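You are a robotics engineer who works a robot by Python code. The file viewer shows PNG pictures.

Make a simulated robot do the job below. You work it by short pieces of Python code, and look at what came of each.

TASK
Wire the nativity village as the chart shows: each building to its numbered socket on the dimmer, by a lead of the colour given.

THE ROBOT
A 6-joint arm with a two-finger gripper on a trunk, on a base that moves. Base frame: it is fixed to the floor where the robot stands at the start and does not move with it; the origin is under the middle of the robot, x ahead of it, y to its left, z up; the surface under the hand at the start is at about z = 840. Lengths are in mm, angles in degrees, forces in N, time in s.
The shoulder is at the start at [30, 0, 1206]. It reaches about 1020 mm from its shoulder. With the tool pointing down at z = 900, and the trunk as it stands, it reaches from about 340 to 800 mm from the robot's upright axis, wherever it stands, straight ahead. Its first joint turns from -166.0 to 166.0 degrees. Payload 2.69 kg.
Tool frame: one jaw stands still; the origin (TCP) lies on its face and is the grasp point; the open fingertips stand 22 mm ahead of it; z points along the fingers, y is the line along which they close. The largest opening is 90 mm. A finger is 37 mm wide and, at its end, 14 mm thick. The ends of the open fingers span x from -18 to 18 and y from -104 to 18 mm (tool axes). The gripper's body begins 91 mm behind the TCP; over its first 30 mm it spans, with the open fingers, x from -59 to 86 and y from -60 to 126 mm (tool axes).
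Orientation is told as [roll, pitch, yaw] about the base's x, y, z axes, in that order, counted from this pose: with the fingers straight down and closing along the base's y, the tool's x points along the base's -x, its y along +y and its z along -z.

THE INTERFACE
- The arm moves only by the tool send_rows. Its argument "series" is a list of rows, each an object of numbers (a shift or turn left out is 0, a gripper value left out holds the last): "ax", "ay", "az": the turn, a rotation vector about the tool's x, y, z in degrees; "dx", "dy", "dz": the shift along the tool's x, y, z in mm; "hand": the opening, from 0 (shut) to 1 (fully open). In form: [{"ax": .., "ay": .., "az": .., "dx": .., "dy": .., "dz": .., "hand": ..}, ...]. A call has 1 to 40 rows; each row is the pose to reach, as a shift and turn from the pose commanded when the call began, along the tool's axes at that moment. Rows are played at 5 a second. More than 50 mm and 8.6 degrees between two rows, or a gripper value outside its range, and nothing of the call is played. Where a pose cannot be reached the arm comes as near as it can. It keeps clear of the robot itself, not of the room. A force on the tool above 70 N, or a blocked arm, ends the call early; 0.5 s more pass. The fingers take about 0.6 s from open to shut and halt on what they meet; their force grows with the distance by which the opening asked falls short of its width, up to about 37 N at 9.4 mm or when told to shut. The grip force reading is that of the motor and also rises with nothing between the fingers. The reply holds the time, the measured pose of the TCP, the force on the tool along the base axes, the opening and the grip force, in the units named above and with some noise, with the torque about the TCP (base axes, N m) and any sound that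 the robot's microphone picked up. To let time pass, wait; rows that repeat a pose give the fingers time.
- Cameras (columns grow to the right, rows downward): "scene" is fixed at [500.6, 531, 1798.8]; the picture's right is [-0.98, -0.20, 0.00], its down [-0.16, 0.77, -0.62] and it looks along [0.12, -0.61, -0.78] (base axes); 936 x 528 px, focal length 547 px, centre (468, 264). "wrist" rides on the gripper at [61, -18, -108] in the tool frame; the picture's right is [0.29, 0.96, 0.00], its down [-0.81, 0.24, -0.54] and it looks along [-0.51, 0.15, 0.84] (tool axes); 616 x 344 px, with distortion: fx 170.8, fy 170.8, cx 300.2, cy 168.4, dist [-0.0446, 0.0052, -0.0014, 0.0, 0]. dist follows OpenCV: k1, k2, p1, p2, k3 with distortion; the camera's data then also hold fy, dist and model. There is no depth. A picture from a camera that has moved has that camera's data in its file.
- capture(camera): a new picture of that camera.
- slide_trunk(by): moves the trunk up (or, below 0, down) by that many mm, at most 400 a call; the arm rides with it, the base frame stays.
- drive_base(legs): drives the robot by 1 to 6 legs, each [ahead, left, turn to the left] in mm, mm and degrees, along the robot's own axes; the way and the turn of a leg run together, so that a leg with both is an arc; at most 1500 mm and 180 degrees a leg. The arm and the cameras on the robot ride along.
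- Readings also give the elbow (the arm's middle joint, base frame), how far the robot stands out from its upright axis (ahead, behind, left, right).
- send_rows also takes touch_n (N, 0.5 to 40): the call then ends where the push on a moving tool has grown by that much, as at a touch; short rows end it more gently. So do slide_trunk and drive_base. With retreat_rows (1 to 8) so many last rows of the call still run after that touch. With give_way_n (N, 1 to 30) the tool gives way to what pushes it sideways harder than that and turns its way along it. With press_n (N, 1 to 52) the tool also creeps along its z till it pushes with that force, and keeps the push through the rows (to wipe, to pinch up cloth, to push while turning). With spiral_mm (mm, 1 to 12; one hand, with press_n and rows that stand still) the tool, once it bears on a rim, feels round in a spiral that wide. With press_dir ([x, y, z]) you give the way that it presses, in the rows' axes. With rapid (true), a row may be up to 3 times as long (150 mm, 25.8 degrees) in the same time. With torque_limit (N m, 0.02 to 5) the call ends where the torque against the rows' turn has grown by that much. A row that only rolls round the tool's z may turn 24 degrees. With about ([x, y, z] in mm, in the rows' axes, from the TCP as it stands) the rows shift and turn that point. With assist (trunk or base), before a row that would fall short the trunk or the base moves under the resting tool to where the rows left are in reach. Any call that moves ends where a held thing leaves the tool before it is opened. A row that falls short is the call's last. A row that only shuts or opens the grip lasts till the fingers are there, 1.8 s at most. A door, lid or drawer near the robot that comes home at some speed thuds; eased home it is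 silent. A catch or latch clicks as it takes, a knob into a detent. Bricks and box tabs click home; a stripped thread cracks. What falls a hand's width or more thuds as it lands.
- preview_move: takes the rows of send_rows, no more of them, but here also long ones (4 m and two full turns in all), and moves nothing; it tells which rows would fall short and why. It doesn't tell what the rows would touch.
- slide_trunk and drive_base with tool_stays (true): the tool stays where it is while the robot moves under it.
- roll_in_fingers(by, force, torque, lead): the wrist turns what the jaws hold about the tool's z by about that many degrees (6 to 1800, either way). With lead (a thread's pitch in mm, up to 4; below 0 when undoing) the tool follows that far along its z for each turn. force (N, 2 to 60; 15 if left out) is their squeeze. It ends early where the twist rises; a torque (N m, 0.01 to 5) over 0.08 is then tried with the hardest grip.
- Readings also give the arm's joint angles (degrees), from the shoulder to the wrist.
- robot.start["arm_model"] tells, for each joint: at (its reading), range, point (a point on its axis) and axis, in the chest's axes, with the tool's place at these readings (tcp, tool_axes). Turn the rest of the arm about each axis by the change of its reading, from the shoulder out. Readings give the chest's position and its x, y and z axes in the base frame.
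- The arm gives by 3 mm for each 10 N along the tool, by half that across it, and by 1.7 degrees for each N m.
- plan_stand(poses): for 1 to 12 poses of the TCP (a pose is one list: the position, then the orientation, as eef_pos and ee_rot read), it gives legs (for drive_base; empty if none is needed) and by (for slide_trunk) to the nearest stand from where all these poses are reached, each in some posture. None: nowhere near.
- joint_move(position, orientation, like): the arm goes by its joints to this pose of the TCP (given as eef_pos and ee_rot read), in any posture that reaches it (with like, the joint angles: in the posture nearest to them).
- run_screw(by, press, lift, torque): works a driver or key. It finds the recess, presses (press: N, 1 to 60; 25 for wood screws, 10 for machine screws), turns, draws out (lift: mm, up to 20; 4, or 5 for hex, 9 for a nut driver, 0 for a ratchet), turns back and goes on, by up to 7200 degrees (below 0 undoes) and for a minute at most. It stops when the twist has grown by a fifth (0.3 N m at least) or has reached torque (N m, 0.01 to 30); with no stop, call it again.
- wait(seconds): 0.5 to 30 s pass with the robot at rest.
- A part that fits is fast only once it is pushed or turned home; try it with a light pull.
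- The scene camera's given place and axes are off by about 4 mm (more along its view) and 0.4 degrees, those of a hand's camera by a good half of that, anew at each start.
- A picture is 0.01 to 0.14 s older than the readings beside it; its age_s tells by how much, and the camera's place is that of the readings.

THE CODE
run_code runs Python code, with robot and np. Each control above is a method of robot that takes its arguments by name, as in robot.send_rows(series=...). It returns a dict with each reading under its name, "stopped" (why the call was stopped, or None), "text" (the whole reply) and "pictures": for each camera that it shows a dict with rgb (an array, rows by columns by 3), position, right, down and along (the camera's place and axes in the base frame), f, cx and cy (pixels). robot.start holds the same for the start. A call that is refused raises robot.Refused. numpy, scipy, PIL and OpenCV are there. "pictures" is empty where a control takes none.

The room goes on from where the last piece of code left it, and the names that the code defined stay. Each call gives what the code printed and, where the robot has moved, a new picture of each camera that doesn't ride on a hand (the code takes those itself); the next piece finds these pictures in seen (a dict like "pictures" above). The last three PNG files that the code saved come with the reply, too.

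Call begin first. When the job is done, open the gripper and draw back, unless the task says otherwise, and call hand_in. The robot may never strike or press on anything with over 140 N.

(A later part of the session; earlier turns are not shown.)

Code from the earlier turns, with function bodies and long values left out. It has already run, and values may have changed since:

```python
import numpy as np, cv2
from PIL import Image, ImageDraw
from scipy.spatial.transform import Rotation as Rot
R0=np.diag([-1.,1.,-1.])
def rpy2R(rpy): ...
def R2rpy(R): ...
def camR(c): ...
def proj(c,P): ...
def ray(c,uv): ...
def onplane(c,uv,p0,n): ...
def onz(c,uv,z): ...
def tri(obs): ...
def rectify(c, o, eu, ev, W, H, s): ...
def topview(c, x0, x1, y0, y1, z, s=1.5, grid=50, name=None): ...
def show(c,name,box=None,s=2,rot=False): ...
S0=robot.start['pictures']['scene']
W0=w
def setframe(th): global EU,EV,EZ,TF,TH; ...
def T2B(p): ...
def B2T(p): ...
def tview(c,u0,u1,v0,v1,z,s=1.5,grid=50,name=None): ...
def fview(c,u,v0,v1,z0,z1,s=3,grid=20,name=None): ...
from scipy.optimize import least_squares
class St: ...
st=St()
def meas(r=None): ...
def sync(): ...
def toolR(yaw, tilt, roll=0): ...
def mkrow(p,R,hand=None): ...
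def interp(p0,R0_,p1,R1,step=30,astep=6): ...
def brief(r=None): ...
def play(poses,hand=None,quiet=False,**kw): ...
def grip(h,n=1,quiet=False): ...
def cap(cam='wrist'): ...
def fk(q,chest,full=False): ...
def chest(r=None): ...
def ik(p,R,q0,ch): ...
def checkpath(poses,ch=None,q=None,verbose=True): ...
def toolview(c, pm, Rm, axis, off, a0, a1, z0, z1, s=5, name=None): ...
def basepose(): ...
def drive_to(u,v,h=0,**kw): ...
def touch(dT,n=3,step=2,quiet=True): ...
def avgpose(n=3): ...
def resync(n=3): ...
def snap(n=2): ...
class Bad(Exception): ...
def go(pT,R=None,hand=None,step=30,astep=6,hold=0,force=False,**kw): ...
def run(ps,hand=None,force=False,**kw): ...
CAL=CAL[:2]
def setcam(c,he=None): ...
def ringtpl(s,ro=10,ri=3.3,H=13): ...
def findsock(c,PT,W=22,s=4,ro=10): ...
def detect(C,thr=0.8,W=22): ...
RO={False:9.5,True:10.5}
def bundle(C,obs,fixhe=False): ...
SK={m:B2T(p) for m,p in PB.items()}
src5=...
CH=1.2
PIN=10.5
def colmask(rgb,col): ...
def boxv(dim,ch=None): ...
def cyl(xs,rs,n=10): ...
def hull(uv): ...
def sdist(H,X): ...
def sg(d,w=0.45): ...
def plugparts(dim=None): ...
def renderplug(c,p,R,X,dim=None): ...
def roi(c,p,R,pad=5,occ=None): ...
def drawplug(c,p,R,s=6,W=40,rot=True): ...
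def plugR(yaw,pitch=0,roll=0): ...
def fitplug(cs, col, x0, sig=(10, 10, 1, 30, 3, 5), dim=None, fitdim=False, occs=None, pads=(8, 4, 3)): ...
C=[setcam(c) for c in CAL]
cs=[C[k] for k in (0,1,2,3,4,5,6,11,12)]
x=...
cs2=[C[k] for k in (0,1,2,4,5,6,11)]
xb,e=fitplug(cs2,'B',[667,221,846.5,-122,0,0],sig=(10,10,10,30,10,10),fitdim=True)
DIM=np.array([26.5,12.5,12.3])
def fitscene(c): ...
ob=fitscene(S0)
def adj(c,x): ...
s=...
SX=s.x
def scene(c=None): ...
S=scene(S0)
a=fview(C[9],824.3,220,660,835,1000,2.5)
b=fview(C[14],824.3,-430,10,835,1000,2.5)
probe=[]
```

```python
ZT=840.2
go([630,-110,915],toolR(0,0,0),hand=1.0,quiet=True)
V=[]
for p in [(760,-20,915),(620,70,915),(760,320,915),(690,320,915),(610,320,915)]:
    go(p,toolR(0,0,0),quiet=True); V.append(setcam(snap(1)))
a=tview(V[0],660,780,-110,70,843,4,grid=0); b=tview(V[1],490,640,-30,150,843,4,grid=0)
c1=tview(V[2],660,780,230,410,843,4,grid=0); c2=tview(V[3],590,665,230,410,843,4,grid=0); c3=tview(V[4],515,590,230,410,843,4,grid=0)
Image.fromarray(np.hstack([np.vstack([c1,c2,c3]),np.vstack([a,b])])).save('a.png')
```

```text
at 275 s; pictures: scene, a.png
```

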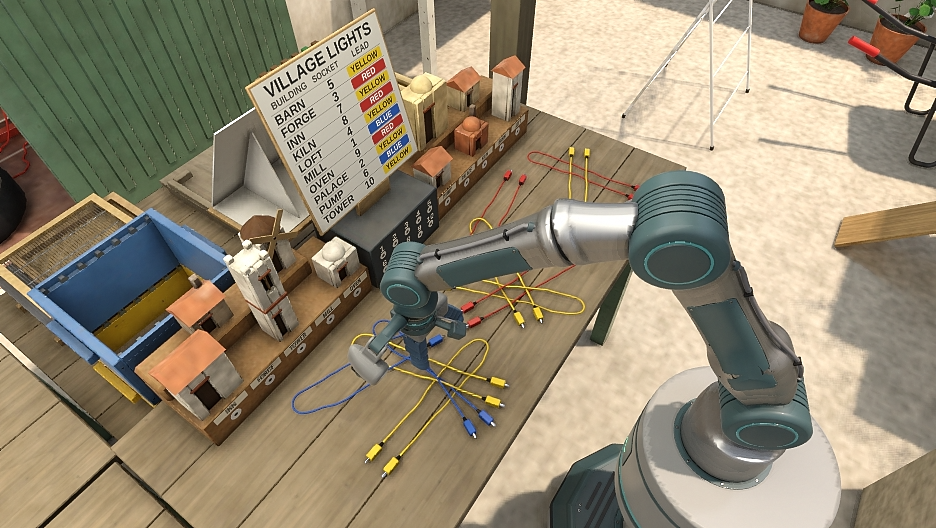

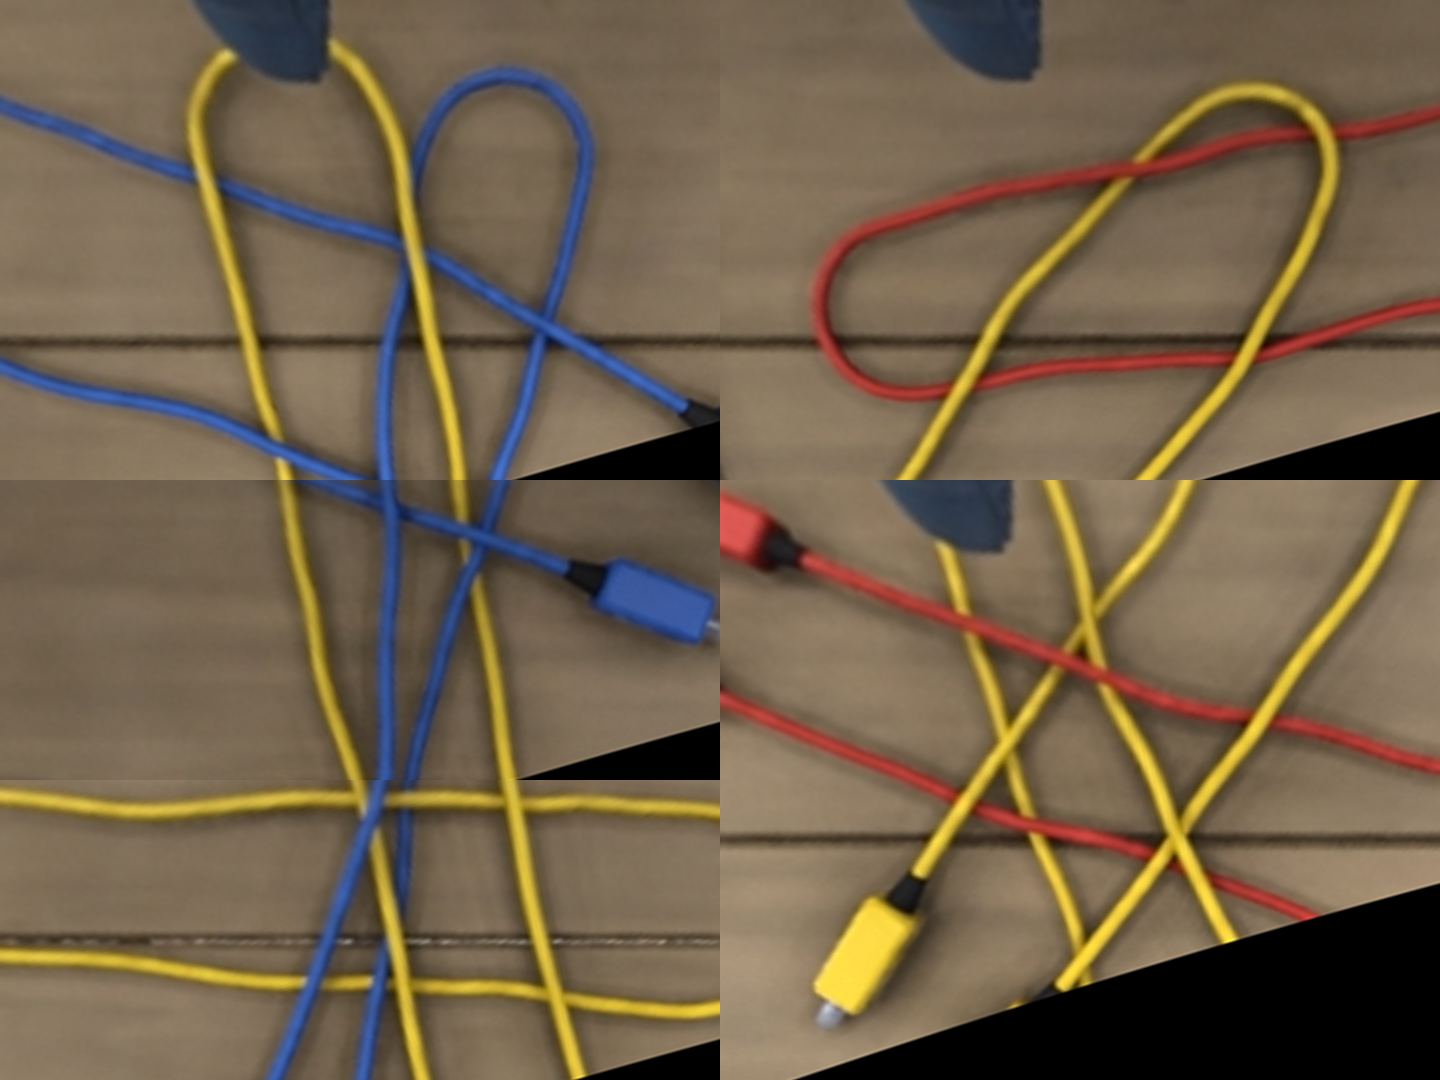

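```python
src6=r'''
def fl(yaw):
    a=np.radians(yaw); return np.array([np.cos(a),np.sin(a),0]),np.array([-np.sin(a),np.cos(a),0])
def pgo(pT,R=None,hand=None,tol=0.5,it=2,**kw):
    R=st.R if R is None else R
    go(pT,R,hand,quiet=True,**kw)
    for i in range(it):
        resync(2)
        if np.linalg.norm(st.p-T2B(pT))<tol and np.degrees(Rot.from_matrix(st.R.T@R).magnitude())<0.3: break
        go(pT,R,quiet=True)
def cur(): return B2T(st.p)
def curang(R=None):
    M=TF.T@(st.R if R is None else R)@R0.T
    a=Rot.from_matrix(M).as_euler('ZXY',degrees=True); return np.array([a[0],-a[2],a[1]])
def slew(pT,ang,hand=None,step=30,astep=6,**kw):
    # interpolate in yaw/tilt/roll, so that the way round is chosen by the given yaw
    a0=curang(); a0[0]+=360*np.round((st.yaw-a0[0])/360); a1=np.array(ang,float); p0=cur(); p1=np.array(pT,float)
    n=int(max(1,np.ceil(np.linalg.norm(p1-p0)/step),np.ceil(np.linalg.norm(a1-a0)/astep)))
    ps=[(T2B(p0+(p1-p0)*k/n),toolR(*(a0+(a1-a0)*k/n))) for k in range(1,n+1)]
    try: r=run(ps,hand,**kw)
    finally:
        y=curang()[0]; st.yaw=y+360*np.round((a1[0]-y)/360) if st.ok and np.linalg.norm(cur()-p1)<5 else y+360*np.round((a0[0]-y)/360)
    return r
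def fingermask(w):
    # rough mask of both fingers in the wrist picture
    c=setcam(dict(tp=np.zeros(3),tR=np.eye(3),f=170.8,fy=170.8,cx=300.2,cy=168.4,dist=W0['dist']))
    m=np.zeros((344,616),np.uint8)
    V=np.array([[x,y,z] for x in(-17,17) for y in(0,21) for z in(22.5,-70)],float)
    cv2.fillConvexPoly(m,np.round(hull(proj(c,V))).astype(np.int32),1)
    yc=-(w+10.3); zc=-84+np.sqrt(91.7**2-(37.7-w)**2)
    a=np.arange(12)*np.pi/6
    V=[[x,yc+r*np.cos(t),zc+r*np.sin(t)] for x,r in((-23,3),(-19,8),(-13,10),(13,10),(19,8),(23,3)) for t in a]
    cv2.fillConvexPoly(m,np.round(hull(proj(c,np.array(V)))).astype(np.int32),1)
    d=np.array([yc+48,zc+84]); d/=np.linalg.norm(d); n=np.array([d[1],-d[0]])
    V=[[x,yc-d[0]*l+n[0]*t,zc-d[1]*l+n[1]*t] for x in(-16,16) for l in(0,70) for t in(7,-18)]
    cv2.fillConvexPoly(m,np.round(hull(proj(c,np.array(V)))).astype(np.int32),1)
    m[250:]=1
    return m>0
def locate(col,x0,cs,name='a.png',sig=(15,15,0.7,30,2,3)):
    occ=[cv2.dilate(fingermask(c['open']).astype(np.uint8),np.ones((5,5),np.uint8))>0 for c in cs]
    x,e=fitplug(cs,col,x0,sig=sig,occs=occ)
    if name: Image.fromarray(np.hstack([drawplug(c,T2B(x[:3]),plugR(*x[3:6]),4,50) for c in cs])).save(name)
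    print('plug',np.round(x,1),'e %.2f'%e)
    return x,e
'''
open('pick.py','w').write(src6); exec(src6)
st.yaw=0
x0=np.array([669,219,846.4,-122,0,0]); f,l=fl(x0[3])
slew(x0[:3]+f*35+[0,0,60],(-122,0,0),hand=0.2); c1=setcam(snap(2))
slew(x0[:3]+f*20+l*5+[0,0,50],(-122,0,22)); c2=setcam(snap(2))
x,e=locate('B',x0,[c1,c2])
```

```text
t280 T [650.5 187.9 905.9] yaw -122.0 tilt -0.3 roll -0.2 F [0.8 0.2 0.3] open 18.1 gf 0.0 q [-8, 29, 0, 95, 0, 56, 130] 
   >> joints allow a turn about the tool's z of: [40.0, -300.0]
t282 T [662.  198.  896.6] yaw -122.0 tilt -0.0 roll 22.0 F [-0.2  0.  -0.1] open 18.1 gf 0.1 q [-16, 25, 0, 107, -28, 36, 158] 
   >> joints allow a turn about the tool's z of: [10.0, -330.0]
plug [ 667.9  221.9  849.  -122.3    1.3   -2.5] e 0.14
at 283 s; pictures: scene, a.png
```

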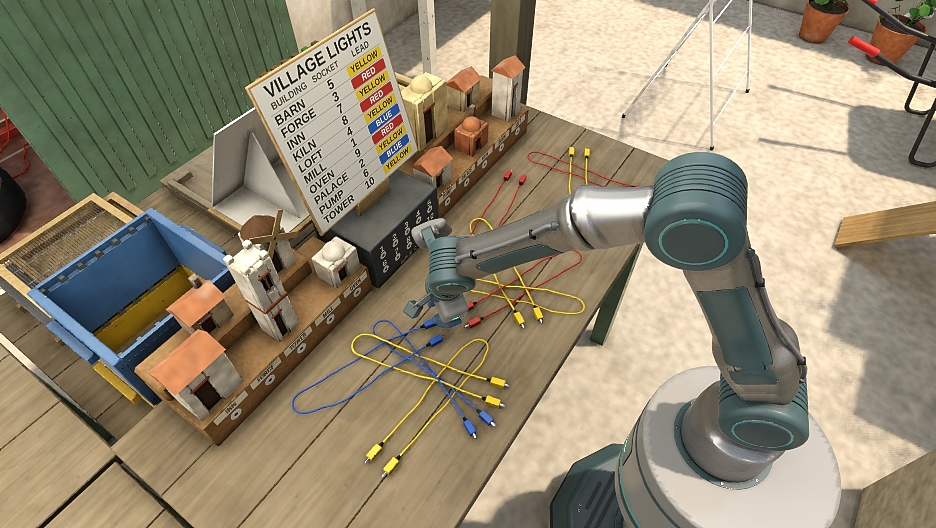

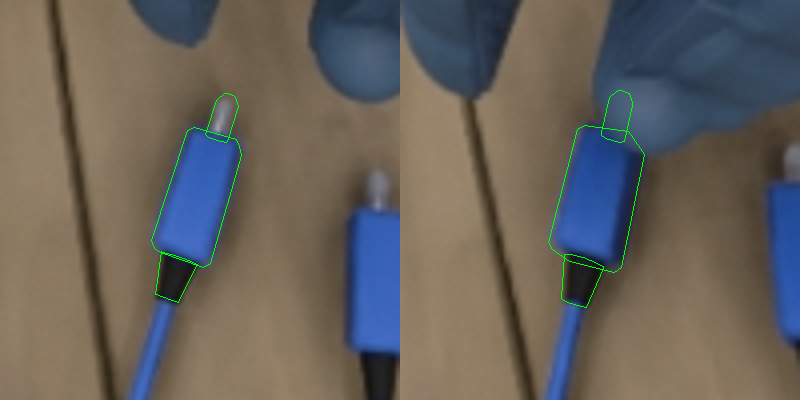

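```python
x,e=locate('B',np.r_[x[:2],846.8,x[3],0,0],[c1,c2],sig=(15,15,0.05,30,.3,.5))
f,l=fl(x[3]); OX=11.5
Pg=np.r_[x[:2],0]-f*OX+l*4.5
pgo(Pg+[0,0,ZT+40],toolR(x[3],0,22)); ca=setcam(snap(1))
r=touch([0,0,-14],2.5,1.0,False); cb=setcam(snap(1))
def wz(c,box=(200,70,400,230),s=4):
    return np.array(Image.fromarray(c['rgb']).crop(box).resize(((box[2]-box[0])*s,(box[3]-box[1])*s),Image.BICUBIC).rotate(180))
Image.fromarray(np.hstack([wz(ca),wz(cb)])).save('a.png')
```

```text
plug [ 6.682e+02  2.213e+02  8.468e+02 -1.222e+02  1.000e-01 -1.500e+00] e 0.16
t290 T [678.6 226.  871.6] yaw -122.5 tilt -0.3 roll 22.0 F [ 0.  -0.1  0.7] open 17.6 gf 0.1 q [-18, 30, 0, 103, -29, 36, 163] STOP:stopped in row 11: the force on the tool changed by as much as was asked; the commanded pose now lies on the row's line, as far along as the tool got
   >> joints allow a turn about the tool's z of: [10.0, -330.0] | stopped in row 11: the force on the tool changed by as much as was asked; the commanded pose now lies on the row's line, as far along as the tool got
at 291 s; pictures: scene, a.png
```

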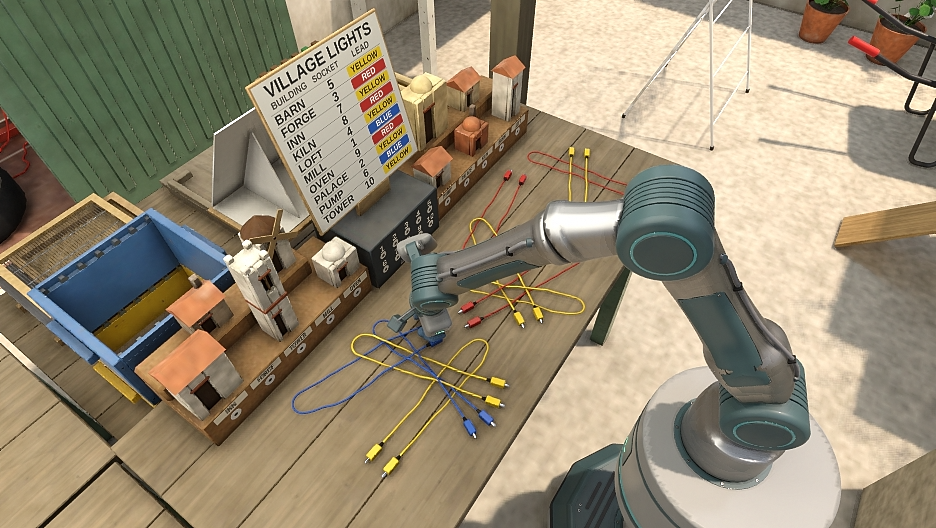

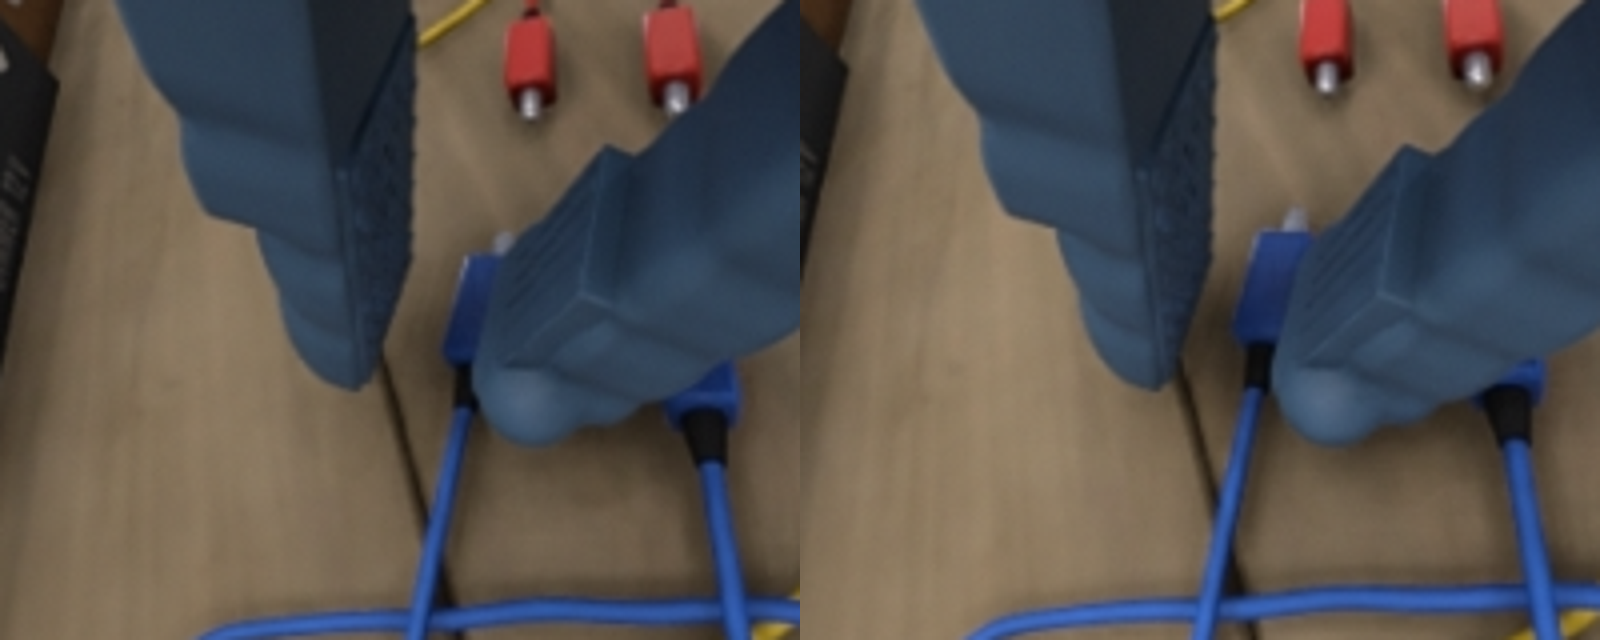

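```python
np.set_printoptions(suppress=True,linewidth=200)
def ft(n=2):
    F=[];T=[]
    for i in range(n):
        st.r=robot.wait(seconds=0.5); F.append(st.r.get('mean force',st.r['force'])); T.append(st.r['torque'])
    return B2T(np.mean(F,0)),B2T(np.mean(T,0))
print(ft())
r=touch([0,0,-5],3.5,1.0,False); F,T=ft(3); print(F,T,'along/left',F@f,F@l,T@f,T@l)
cb=setcam(snap(1)); x2,e=locate('B',x,[cb],sig=(15,15,0.05,30,.3,.5),name='b.png')
print('rel',(x2[:3]-B2T(cb['tp']))@f,(x2[:3]-B2T(cb['tp']))@l)
```

```text
(array([-0.05320859,  0.07529174,  1.03      ]), array([0.00567982, 0.05116385, 0.005     ]))
t294 T [678.4 226.9 870.7] yaw -122.5 tilt -0.3 roll 22.0 F [-0.8  0.1  1.9] open 17.6 gf 0.0 q [-18, 30, 0, 103, -29, 36, 163] STOP:stopped in row 5: the force on the tool changed by as much as was asked; the commanded pose now lies on the row's line, as far along as the tool got
   >> joints allow a turn about the tool's z of: [10.0, -330.0] | stopped in row 5: the force on the tool changed by as much as was asked; the commanded pose now lies on the row's line, as far along as the tool got
[0.09004411 0.56169669 1.39      ] [-0.00207503  0.01358614  0.01      ] along/left -0.5231274903712564 -0.2234921473541794 -0.010384364184295046 -0.009002992245738035
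plug [ 669.   219.5  846.8 -121.9    0.3   -1.5] e 0.15
rel 10.737759632616513 -5.590648227423082
at 296 s; pictures: scene, b.png
```

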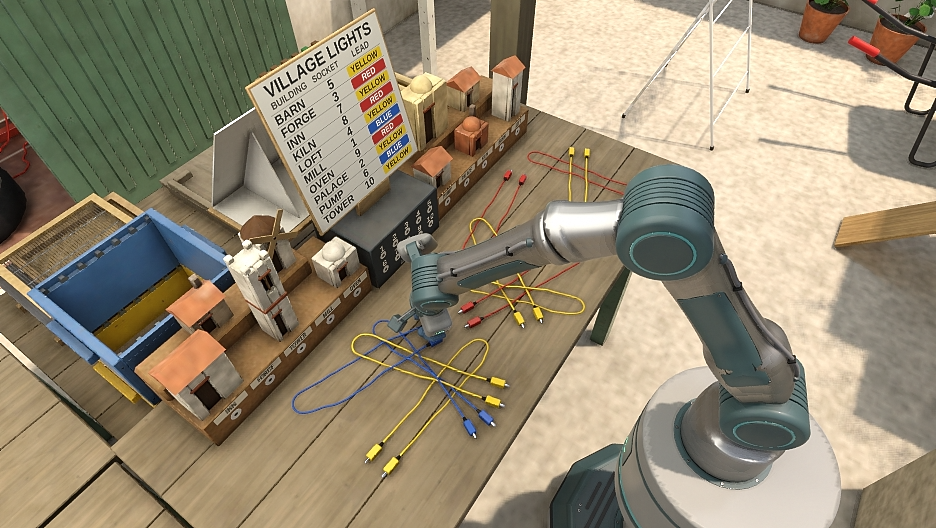

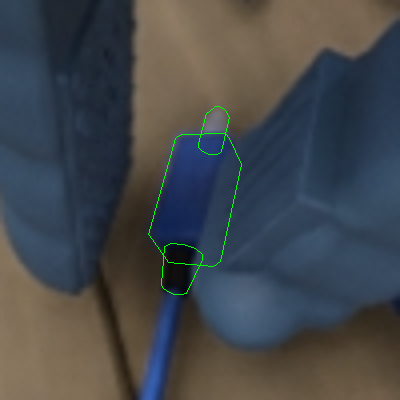

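```python
go(cur()+[0,0,-1.5],quiet=True); F,T=ft(8); brief()
print('F f,l,z',F@f,F@l,F[2],'T f,l',T@f,T@l)
print('contact h ~',(T@f*1000-19*(F@l))/F[2],' ahead ~',-(T@l*1000+19*(F@f))/F[2])
xn,e=locate('B',[635,247,846.8,-110,0,0],[c1,c2],sig=(15,15,0.05,30,.3,.5),name='b.png')
d=xn[:3]-B2T(meas()[0]); print(d@f,d@l)
go(cur()+[0,0,4],quiet=True); resync(); print(cur())
```

```text
t300 T [679.2 226.3 868.8] yaw -122.5 tilt -0.3 roll 22.0 F [ 0.1 -0.2  0. ] open 18.2 gf 0.1 q [-18, 30, 0, 103, -30, 36, 163] 
   >> mean force: [-0.27, -0.05, 0.47]
F f,l,z -0.17846293188092752 -0.21531092504669475 0.43374999999999997 T f,l -0.007975350243933381 0.014752755284576223
contact h ~ -8.955487419126644  ahead ~ -26.194719490117812
plug [ 634.7  248.3  848.1 -110.5    0.4   -0.2] e 0.33
5.164643083700926 -49.419856951299494
[678.05929399 226.34948262 873.26666667]
at 302 s; pictures: scene, b.png
```

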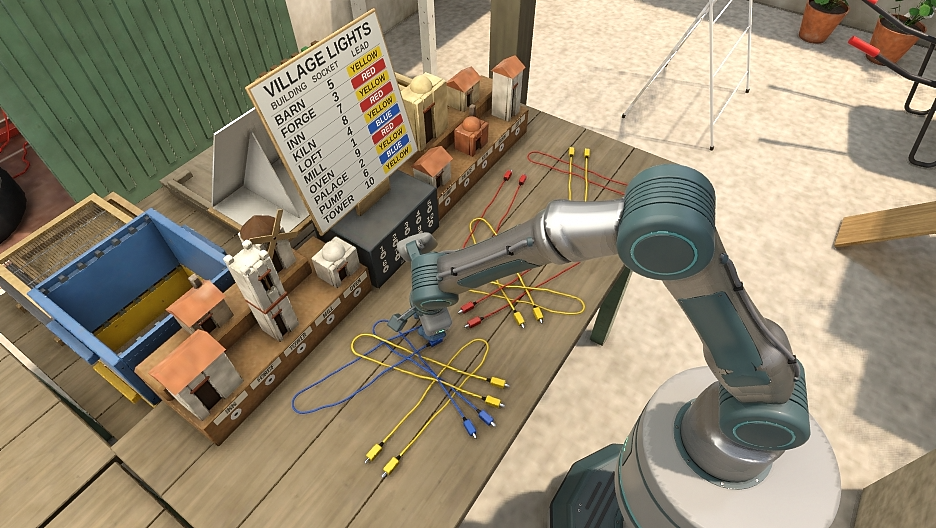

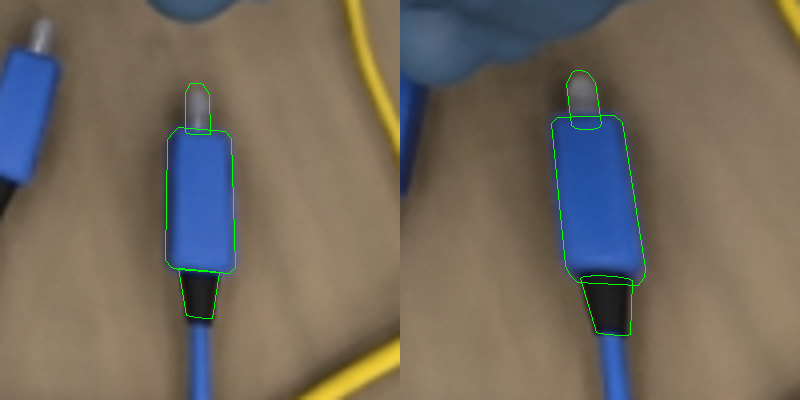

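```python
r=touch([0,0,-11],4,1.0,False); F,T=ft(3); print('F f,l,z',F@f,F@l,F[2],'T f,l',T@f,T@l)
cc=setcam(snap(1))
def hview(c,P,yaw,z,W=60,s=4):
    f,l=fl(yaw); return rectify(c,T2B(np.r_[P[:2],z]+f*W+l*W),-T2B(l),-T2B(f),2*W,2*W,s)
Image.fromarray(np.hstack([hview(c,Pg-l*15,-122,852) for c in (ca,cb,cc)])).save('a.png')
```

```text
t305 T [678.3 226.  863.5] yaw -122.4 tilt -0.2 roll 22.0 F [-0.5  0.7  3.3] open 17.8 gf 0.0 q [-18, 30, 0, 104, -30, 35, 163] 
   >> joints allow a turn about the tool's z of: [10.0, -330.0]
F f,l,z 0.5574372108129098 -0.5578105815507738 3.263333333333333 T f,l -0.09126250168034516 -0.0662825618791792
at 307 s; pictures: scene, a.png
```

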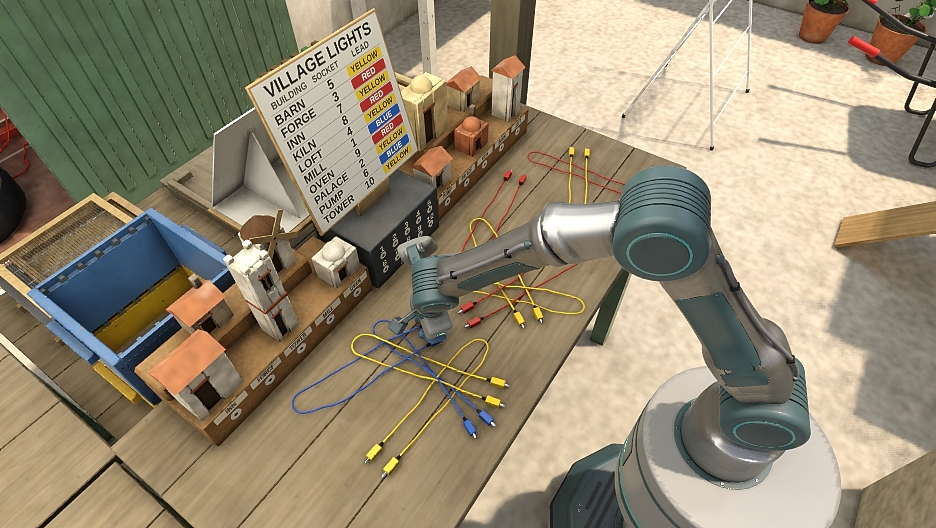

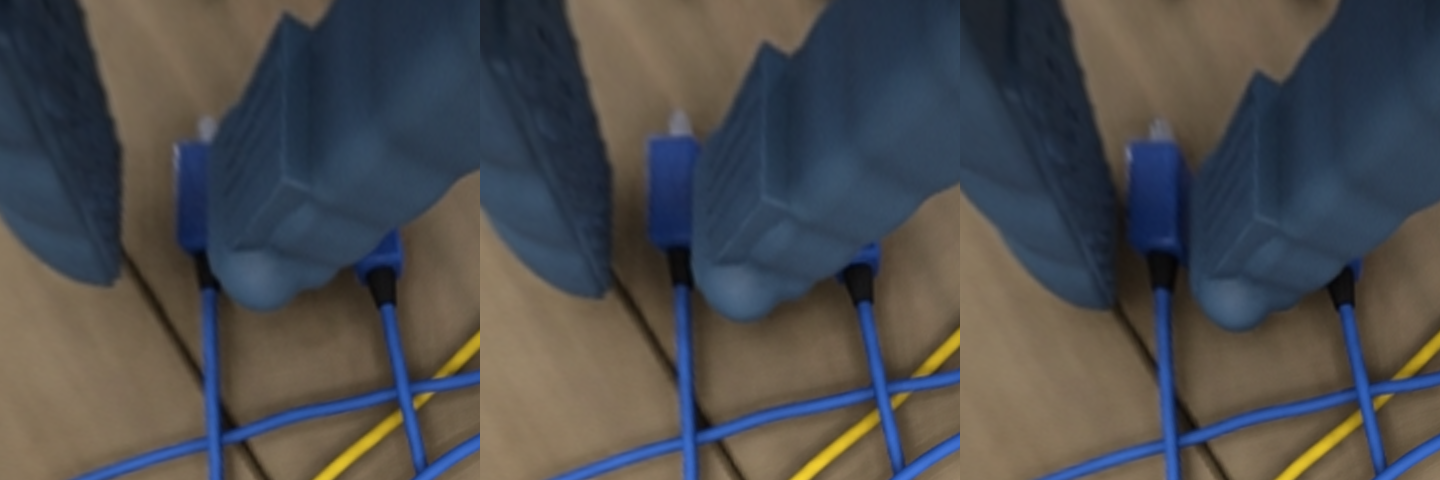

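```python
P0=cur(); print(P0)
go(np.r_[P0[:2],862.0],hand=14/90,hold=1)
go(np.r_[P0[:2],861.3],hand=9/90,hold=1); c1=setcam(snap(1))
grip(0.0,2); c2=setcam(snap(1))
go(np.r_[P0[:2],877],step=4,hold=2); c3=setcam(snap(1))
Image.fromarray(np.hstack([wz(c,(235,90,355,200),5) for c in (c1,c2,c3)])).save('a.png')
```

```text
[678.05929399 226.34948262 862.26666667]
t308 T [678.8 225.5 860.4] yaw -122.3 tilt -0.0 roll 21.8 F [-0.3  0.2 -0.2] open 13.4 gf 0.0 q [-18, 31, 0, 103, -30, 35, 163] 
   >> joints allow a turn about the tool's z of: [10.0, -330.0]
t308 T [679.  225.8 860.2] yaw -122.2 tilt 0.1 roll 21.8 F [-0.   0.3  1.1] open 12.4 gf 12.4 q [-18, 31, 0, 103, -30, 35, 163] 
   >> joints allow a turn about the tool's z of: [10.0, -330.0]
t310 T [679.1 225.8 860.1] yaw -122.2 tilt 0.1 roll 21.8 F [-0.4 -0.2  1. ] open 12.0 gf 34.1 q [-18, 31, 0, 103, -30, 35, 163] 
   >> mean force: [-0.1, -0.24, 1.28] | joints allow a turn about the tool's z of: [10.0, -330.0]
t312 T [677.5 226.9 878.2] yaw -122.3 tilt -0.0 roll 21.8 F [-0.2  0.3  0.1] open 12.0 gf 33.8 q [-18, 30, 0, 103, -29, 37, 162] 
   >> mean force: [0.19, -0.21, -0.27] | joints allow a turn about the tool's z of: [10.0, -330.0]
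at 312 s; pictures: scene, a.png
```

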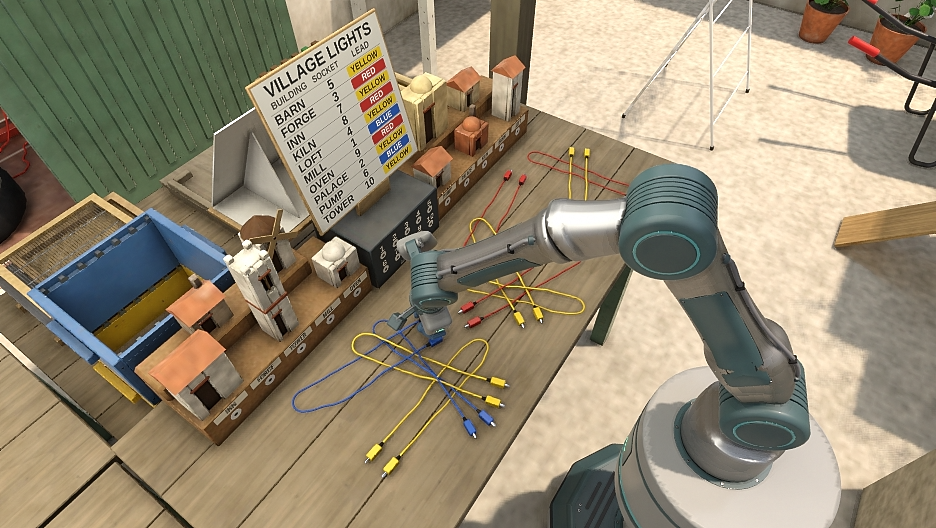

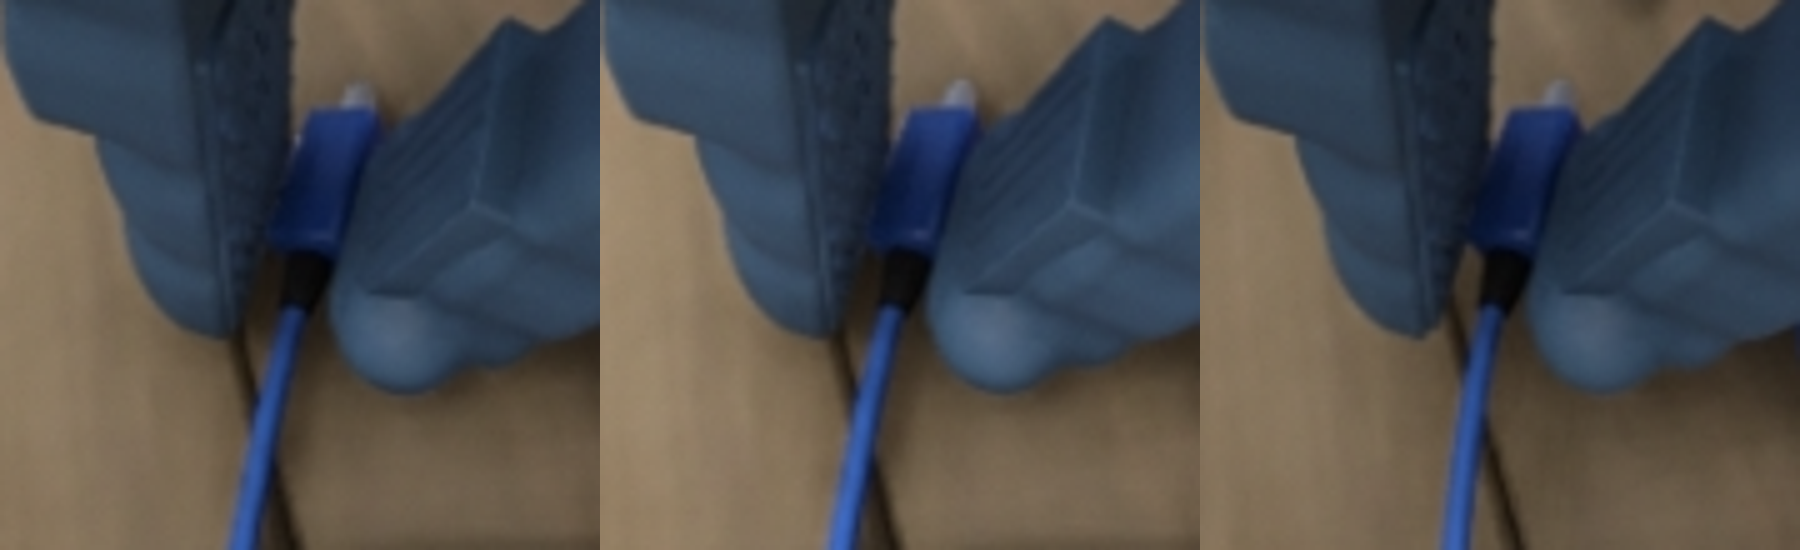

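```python
src7=r'''
_cm=colmask
def colmask2(rgb,col):
    if col=='B':
        a=rgb.astype(np.float32)+4; s=a.sum(-1); return np.clip(((a[...,2]-a[...,1])/s-0.125)/0.11,0,1)
    return _cm(rgb,col)
def handocc(w):
    c=setcam(dict(tp=np.zeros(3),tR=np.eye(3),f=170.8,fy=170.8,cx=300.2,cy=168.4,dist=W0['dist']))
    m=np.zeros((344,616),np.uint8)
    yc=-(w+10.0); zc=-84+np.sqrt(91.7**2-(37.7-w)**2); a=np.arange(16)*np.pi/8
    V=[[x,yc+r*np.cos(t),zc+r*np.sin(t)] for x,r in((-23,3),(-19,8),(-13,10),(13,10),(19,8),(23,3)) for t in a]
    cv2.fillConvexPoly(m,np.round(hull(proj(c,np.array(V)))*8).astype(np.int32),1,shift=3)
    return m>0
def inhand(col,x0,roll=22,tilt=0,n=3,name='a.png',sig=(5,0.3,0.03,0.5,0.3,1),cs=None):
    global colmask
    cs=cs or [robot.capture(camera='wrist')['pictures']['wrist'] for i in range(n)]
    c=dict(cs[0]); c['rgb']=np.mean([k['rgb'] for k in cs],0).round().astype(np.uint8)
    c['tp']=np.zeros(3); c['tR']=toolR(0,tilt,roll); c=setcam(c)
    colmask=colmask2
    try: x,e=fitplug([c],col,x0,sig=sig,occs=[handocc(st.r['opening'])],pads=(5,3))
    finally: colmask=_cm
    if name: Image.fromarray(np.hstack([drawplug(c,T2B(x[:3]),plugR(*x[3:6]),9,32),drawplug(c,T2B(x[:3]),plugR(*x[3:6]),9,32)*0+np.array(Image.fromarray(c['rgb']).crop(tuple(np.r_[np.round(proj(c,T2B(x[:3])))-32,np.round(proj(c,T2B(x[:3])))+32].astype(int))).resize((576,576),Image.BICUBIC).rotate(180))])).save(name)
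    print('in hand',np.round(x,1),'e %.2f'%e)
    st.pl=c['tR'].T@T2B(x[:3]); st.plR=c['tR'].T@plugR(*x[3:6]); st.xh=x
    return x
'''
open('hand.py','w').write(src7); exec(src7)
xh=inhand('B',[11,-3.2,-13.6,0,0,0]); print(st.pl,st.plR)
```

```text
in hand [  8.   -2.6 -13.6  -0.7  -0.1  -0.2] e 0.17
[-7.96825498 -7.46253126 11.65266111] [[-0.99992357 -0.01216305 -0.00221839]
 [-0.01209938  0.92576344  0.37790959]
 [-0.00254282  0.37790755 -0.92583985]]
at 312 s; pictures: a.png
```

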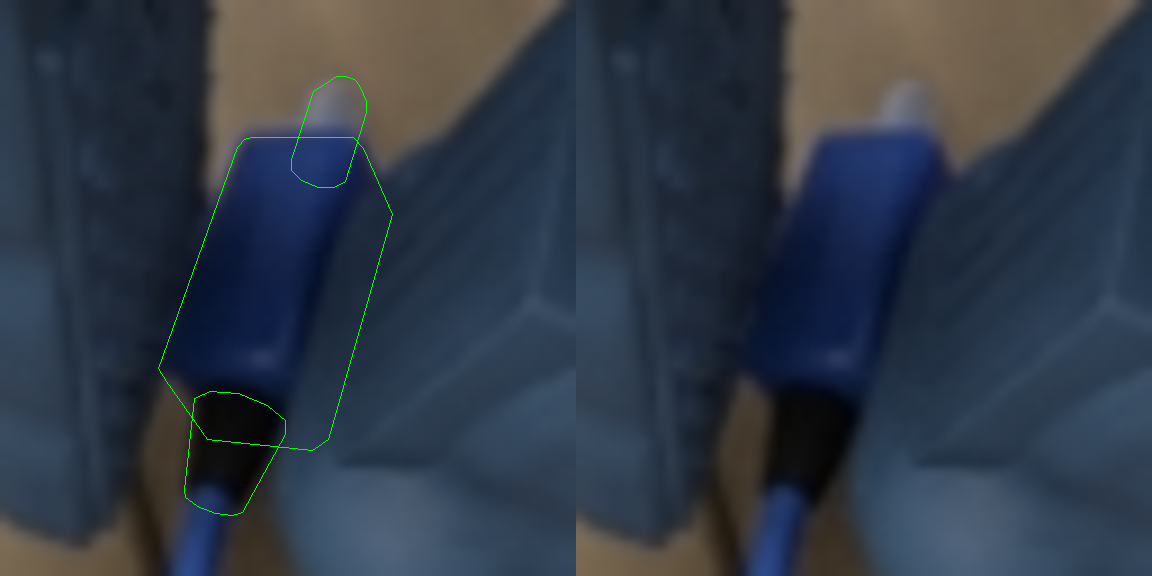

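```python
src8=r'''
def boxpts(x0,x1,y0,y1,z0,z1,d=5):
    g=[np.linspace(a,b,int(np.ceil((b-a)/d))+1) for a,b in((x0,x1),(y0,y1),(z0,z1))]
    P=np.stack(np.meshgrid(*g,indexing='ij'),-1); m=np.ones(P.shape[:3],bool); m[1:-1,1:-1,1:-1]=False
    return P[m]
def mfinger(w):
    yc=-(w+10.3); zc=-84+np.sqrt(91.7**2-(37.7-w)**2); d=np.array([yc+48,zc+84]); d/=np.linalg.norm(d); n=np.array([d[1],-d[0]])
    B=boxpts(-18.5,18.5,-16,8,-92,7,4)
    return np.c_[B[:,0],yc+d[0]*B[:,2]+n[0]*B[:,1],zc+d[1]*B[:,2]+n[1]*B[:,1]]
GP=dict(body=boxpts(-26,26,-60,28,-145,-89),box=boxpts(-50,-24,-15,20,-130,-90),side=boxpts(-59,-5,88,140,-165,-80),stick=boxpts(-35,5,30,95,-182,-150),cam=boxpts(22,86,-18,22,-152,-105),wrist=boxpts(-37,37,-45,45,-285,-145,8),fix=boxpts(-18,18,0,21,-90,22,4))
OB=dict(table=(380,1200,-530,1500,700,840),baseL=(825,1000,213,630,840,916),baseR=(825,1000,-425,-15,840,916),dim=(815,960,-10,212,840,966),
 inn=(836,905,531,628,916,1023),innroof=(833,910,528,631,1018,1035),innridge=(850,895,528,631,1018,1052),tower=(838,900,380,443,916,1150),oven=(839,902,230,290,916,971),ovendome=(853,893,240,282,960,992),
 pump=(837,902,-100,-28,916,979),pumproof=(848,890,-103,-26,970,996),kiln=(839,902,-248,-189,916,972),kilndome=(853,893,-240,-198,960,993),loft=(836,900,-412,-352,916,1090),
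 backL=(905,1000,213,630,916,1150),backR=(905,1000,-425,-15,916,1100),chart=(890,1000,-60,260,966,1400),post=(800,1000,-700,-540,0,2500))
def clear(p,R,w=12,skip=(),top=3):
    out=[]
    for g,P in list(GP.items())+[('mov',mfinger(w))]:
        if g in skip: continue
        Q=B2T(p+P@R.T)
        for o,b in OB.items():
            lo=np.array(b[0::2]); hi=np.array(b[1::2]); d=np.maximum(lo-Q,Q-hi)
            s=np.linalg.norm(np.maximum(d,0),axis=1)+np.minimum(d.max(1),0); out.append((round(float(s.min()),1),g,o))
    return sorted(out)[:top]
def plugpose(faceT,roll,yaw=0,pitch=0):
    # hand pose that puts the middle of the plug's front face at faceT, plug along +u
    R=toolR(yaw,pitch,roll)
    a=R@st.plR[:,0]; want=TF@Rot.from_euler('ZY',[yaw,-pitch],degrees=True).apply([1,0,0])
    R=Rot.from_rotvec(np.cross(a,want)).as_matrix()@R if st.align else R
    return T2B(faceT)-R@(st.pl+st.plR[:,0]*DIM[0]/2),R
'''
open('clr.py','w').write(src8); exec(src8); st.align=False
keep=st.pl.copy()
for n in [6,8,10,1,5,'INN','FORGE','TOWER','MILL','OVEN','PUMP','PALACE','KILN','BARN','LOFT']:
    st.pl=keep.copy(); st.pl[0]=-12
    print(n,[(ro,)+clear(*plugpose(SK[n],ro),skip=('fix','mov'),top=1)[0] for ro in (-20,-10,0,10,20,30,40)])
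st.pl=keep
```

```text
6 [(-20, -1.7, 'side', 'baseL'), (-10, 0.8, 'side', 'oven'), (0, -0.7, 'side', 'oven'), (10, 2.7, 'body', 'dim'), (20, -0.2, 'body', 'dim'), (30, -3.0, 'box', 'dim'), (40, -14.2, 'box', 'dim')]
8 [(-20, -9.1, 'side', 'oven'), (-10, -9.1, 'side', 'oven'), (0, -0.6, 'side', 'oven'), (10, 2.7, 'body', 'dim'), (20, -0.1, 'body', 'dim'), (30, -2.9, 'box', 'dim'), (40, -14.2, 'box', 'dim')]
10 [(-20, -33.1, 'side', 'dim'), (-10, -22.7, 'side', 'dim'), (0, 4.3, 'side', 'dim'), (10, 9.5, 'body', 'dim'), (20, 4.0, 'box', 'pump'), (30, -2.1, 'box', 'pump'), (40, -2.1, 'box', 'pump')]
1 [(-20, 0.2, 'side', 'tower'), (-10, 11.8, 'side', 'ovendome'), (0, 24.8, 'side', 'ovendome'), (10, 39.9, 'side', 'ovendome'), (20, 35.4, 'body', 'dim'), (30, 19.7, 'body', 'dim'), (40, 2.1, 'body', 'dim')]
5 [(-20, -5.6, 'side', 'dim'), (-10, 23.4, 'side', 'dim'), (0, 42.0, 'side', 'chart'), (10, 36.2, 'box', 'pumproof'), (20, 24.0, 'box', 'pumproof'), (30, 15.9, 'box', 'pumproof'), (40, 9.2, 'box', 'pumproof')]
INN [(-20, -12.6, 'box', 'inn'), (-10, -12.6, 'box', 'inn'), (0, -12.6, 'box', 'inn'), (10, -12.6, 'box', 'inn'), (20, -12.6, 'box', 'inn'), (30, -13.0, 'side', 'inn'), (40, -12.8, 'side', 'inn')]
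FORGE [(-20, -12.7, 'box', 'inn'), (-10, -18.0, 'side', 'inn'), (0, -21.7, 'side', 'inn'), (10, -21.7, 'side', 'inn'), (20, -21.7, 'side', 'inn'), (30, -12.6, 'side', 'inn'), (40, -10.7, 'box', 'tower')]
TOWER [(-20, -21.9, 'side', 'inn'), (-10, -21.9, 'side', 'inn'), (0, -21.9, 'side', 'inn'), (10, -18.7, 'side', 'inn'), (20, -10.9, 'box', 'tower'), (30, -19.9, 'side', 'tower'), (40, -19.9, 'side', 'tower')]
MILL [(-20, -11.0, 'box', 'tower'), (-10, -11.0, 'box', 'tower'), (0, -6.9, 'side', 'tower'), (10, -20.0, 'side', 'tower'), (20, -20.0, 'side', 'tower'), (30, -20.0, 'side', 'tower'), (40, -14.7, 'side', 'tower')]
OVEN [(-20, -20.2, 'side', 'tower'), (-10, -20.2, 'side', 'tower'), (0, -20.2, 'side', 'tower'), (10, -10.2, 'side', 'tower'), (20, -10.2, 'body', 'dim'), (30, -10.2, 'body', 'dim'), (40, -14.6, 'box', 'dim')]
PUMP [(-20, -43.3, 'side', 'dim'), (-10, -23.3, 'side', 'dim'), (0, -1.3, 'box', 'pumproof'), (10, -2.1, 'box', 'pump'), (20, -4.5, 'box', 'pump'), (30, -4.0, 'box', 'pump'), (40, 0.6, 'box', 'pumproof')]
PALACE [(-20, -42.8, 'side', 'dim'), (-10, -23.2, 'side', 'dim'), (0, -10.2, 'side', 'pumproof'), (10, -10.2, 'side', 'pumproof'), (20, 1.0, 'side', 'pumproof'), (30, -7.4, 'box', 'kiln'), (40, -10.2, 'box', 'kiln')]
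KILN [(-20, -21.1, 'side', 'pump'), (-10, -21.1, 'side', 'pump'), (0, -10.1, 'side', 'pumproof'), (10, -3.5, 'side', 'pumproof'), (20, 3.9, 'box', 'kilndome'), (30, -0.1, 'wrist', 'loft'), (40, -0.1, 'wrist', 'loft')]
BARN [(-20, -7.6, 'box', 'kiln'), (-10, 0.3, 'side', 'kiln'), (0, -4.9, 'side', 'kilndome'), (10, -4.9, 'side', 'kilndome'), (20, -2.1, 'box', 'loft'), (30, -12.9, 'box', 'loft'), (40, -12.9, 'box', 'loft')]
LOFT [(-20, -18.8, 'side', 'kiln'), (-10, -18.8, 'side', 'kiln'), (0, -12.8, 'box', 'loft'), (10, -12.8, 'box', 'loft'), (20, -12.8, 'box', 'loft'), (30, -21.8, 'side', 'loft'), (40, -35.8, 'wrist', 'post')]
at 312 s; pictures: none, as the robot has not moved
```

```python
src9=r'''
def register(c,near=None,W=9,thr=0.88,maxd=260,verbose=True):
    # shift (table frame) to add to the reported hand position, from the visible sockets
    ob=[]; cp=B2T(c['position'])
    for n,P in SK.items():
        d=cp-P
        if np.linalg.norm(d)>maxd or d[0]/np.linalg.norm(d)>-0.35: continue
        r=findsock(c,P,W=RO[isinstance(n,str)]+2+W,ro=RO[isinstance(n,str)])
        if r and r[2]>thr: ob.append((n,r[1],r[0]-P,r[2]))
    if not ob: return None,ob
    def f(x):
        k=dict(c); k['position']=c['position']+T2B(x)
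        return np.r_[np.concatenate([(proj(k,T2B(SK[n]))-uv)/0.2 for n,uv,_,_ in ob]),x/[1.0,3,1.0]]
    s=least_squares(f,np.zeros(3),loss='soft_l1')
    if verbose: print('reg',np.round(s.x,1),'rms %.2f'%(np.sqrt(np.mean(s.fun[:-3]**2))*.2),[(n,np.round(d[1:],1).tolist()) for n,uv,d,sc in ob])
    return s.x,ob
def overlay(c,n,dx=None,s=8,W=45):
    k=dict(c)
    p=c['tp']+c['tR']@st.pl; R=c['tR']@st.plR
    uv=proj(c,p+R[:,0]*22); o=np.round(uv).astype(int)-W
    im=Image.fromarray(c['rgb']).crop((o[0],o[1],o[0]+2*W,o[1]+2*W)).resize((2*W*s,2*W*s),Image.BICUBIC); d=ImageDraw.Draw(im)
    for V in plugparts()[:2]:
        H=(hull(proj(c,p+V@R.T))-o+0.5)*s; d.line([tuple(x) for x in np.vstack([H,H[:1]])],fill=(0,255,0))
    t=(SK[n][0]-(0 if dx is None else dx[0])-B2T(p)[0])/(B2T(R[:,0])[0]); hit=p+R[:,0]*t
    a=np.arange(25)*np.pi/12; H=(proj(c,hit+2.75*(np.cos(a)[:,None]*EV+np.sin(a)[:,None]*EZ))-o+0.5)*s; d.line([tuple(x) for x in H],fill=(255,0,255))
    return np.array(im.rotate(180))
'''
open('reg.py','w').write(src9); exec(src9)
slew(cur()+[0,0,25],(-122.2,0,22),step=10)
slew([740,190,905],(0,0,10),step=15,astep=5)
xh=inhand('B',xh,name=None)
p,R=plugpose(SK[6]-[22,0,0],10); pgo(B2T(p),R); c=setcam(snap(2)); brief()
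dx,ob=register(c)
Image.fromarray(overlay(c,6,dx)).save('a.png'); show(c,'b.png',rot=True)
```

```text
t313 T [677.9 226.1 902. ] yaw -122.3 tilt -0.0 roll 21.8 F [ 0.6  0.4 -0.3] open 12.0 gf 33.8 q [-18, 28, 0, 102, -27, 40, 159] 
   >> joints allow a turn about the tool's z of: [10.0, -330.0]
t319 T [742.  190.5 904.7] yaw -0.3 tilt -0.2 roll 10.1 F [ 0.5 -0.1 -0.5] open 12.0 gf 33.2 q [-4, 41, 0, 75, 11, 64, -1] 
   >> joints allow a turn about the tool's z of: [170.0, -170.0]
in hand [  8.5  -1.9 -13.6  -2.3  -0.5  -0.5] e 0.22
t324 T [769.6 184.8 891.1] yaw -0.3 tilt -0.3 roll 10.0 F [ 1.2 -0.4 -0.1] open 12.0 gf 33.2 q [-3, 46, 0, 67, 11, 66, -1] 
   >> mean force: [-0.22, 0.29, -0.4]
reg [ 0.3  0.1 -0.2] rms 0.12 [(1, [-0.0, -0.1]), (6, [-0.1, -0.4]), (2, [0.0, -0.0]), (4, [-0.3, 0.0]), (9, [-0.5, -0.2]), (10, [-0.5, -0.1]), ('MILL', [0.5, -0.4])]
at 324 s; pictures: scene, a.png, b.png
```

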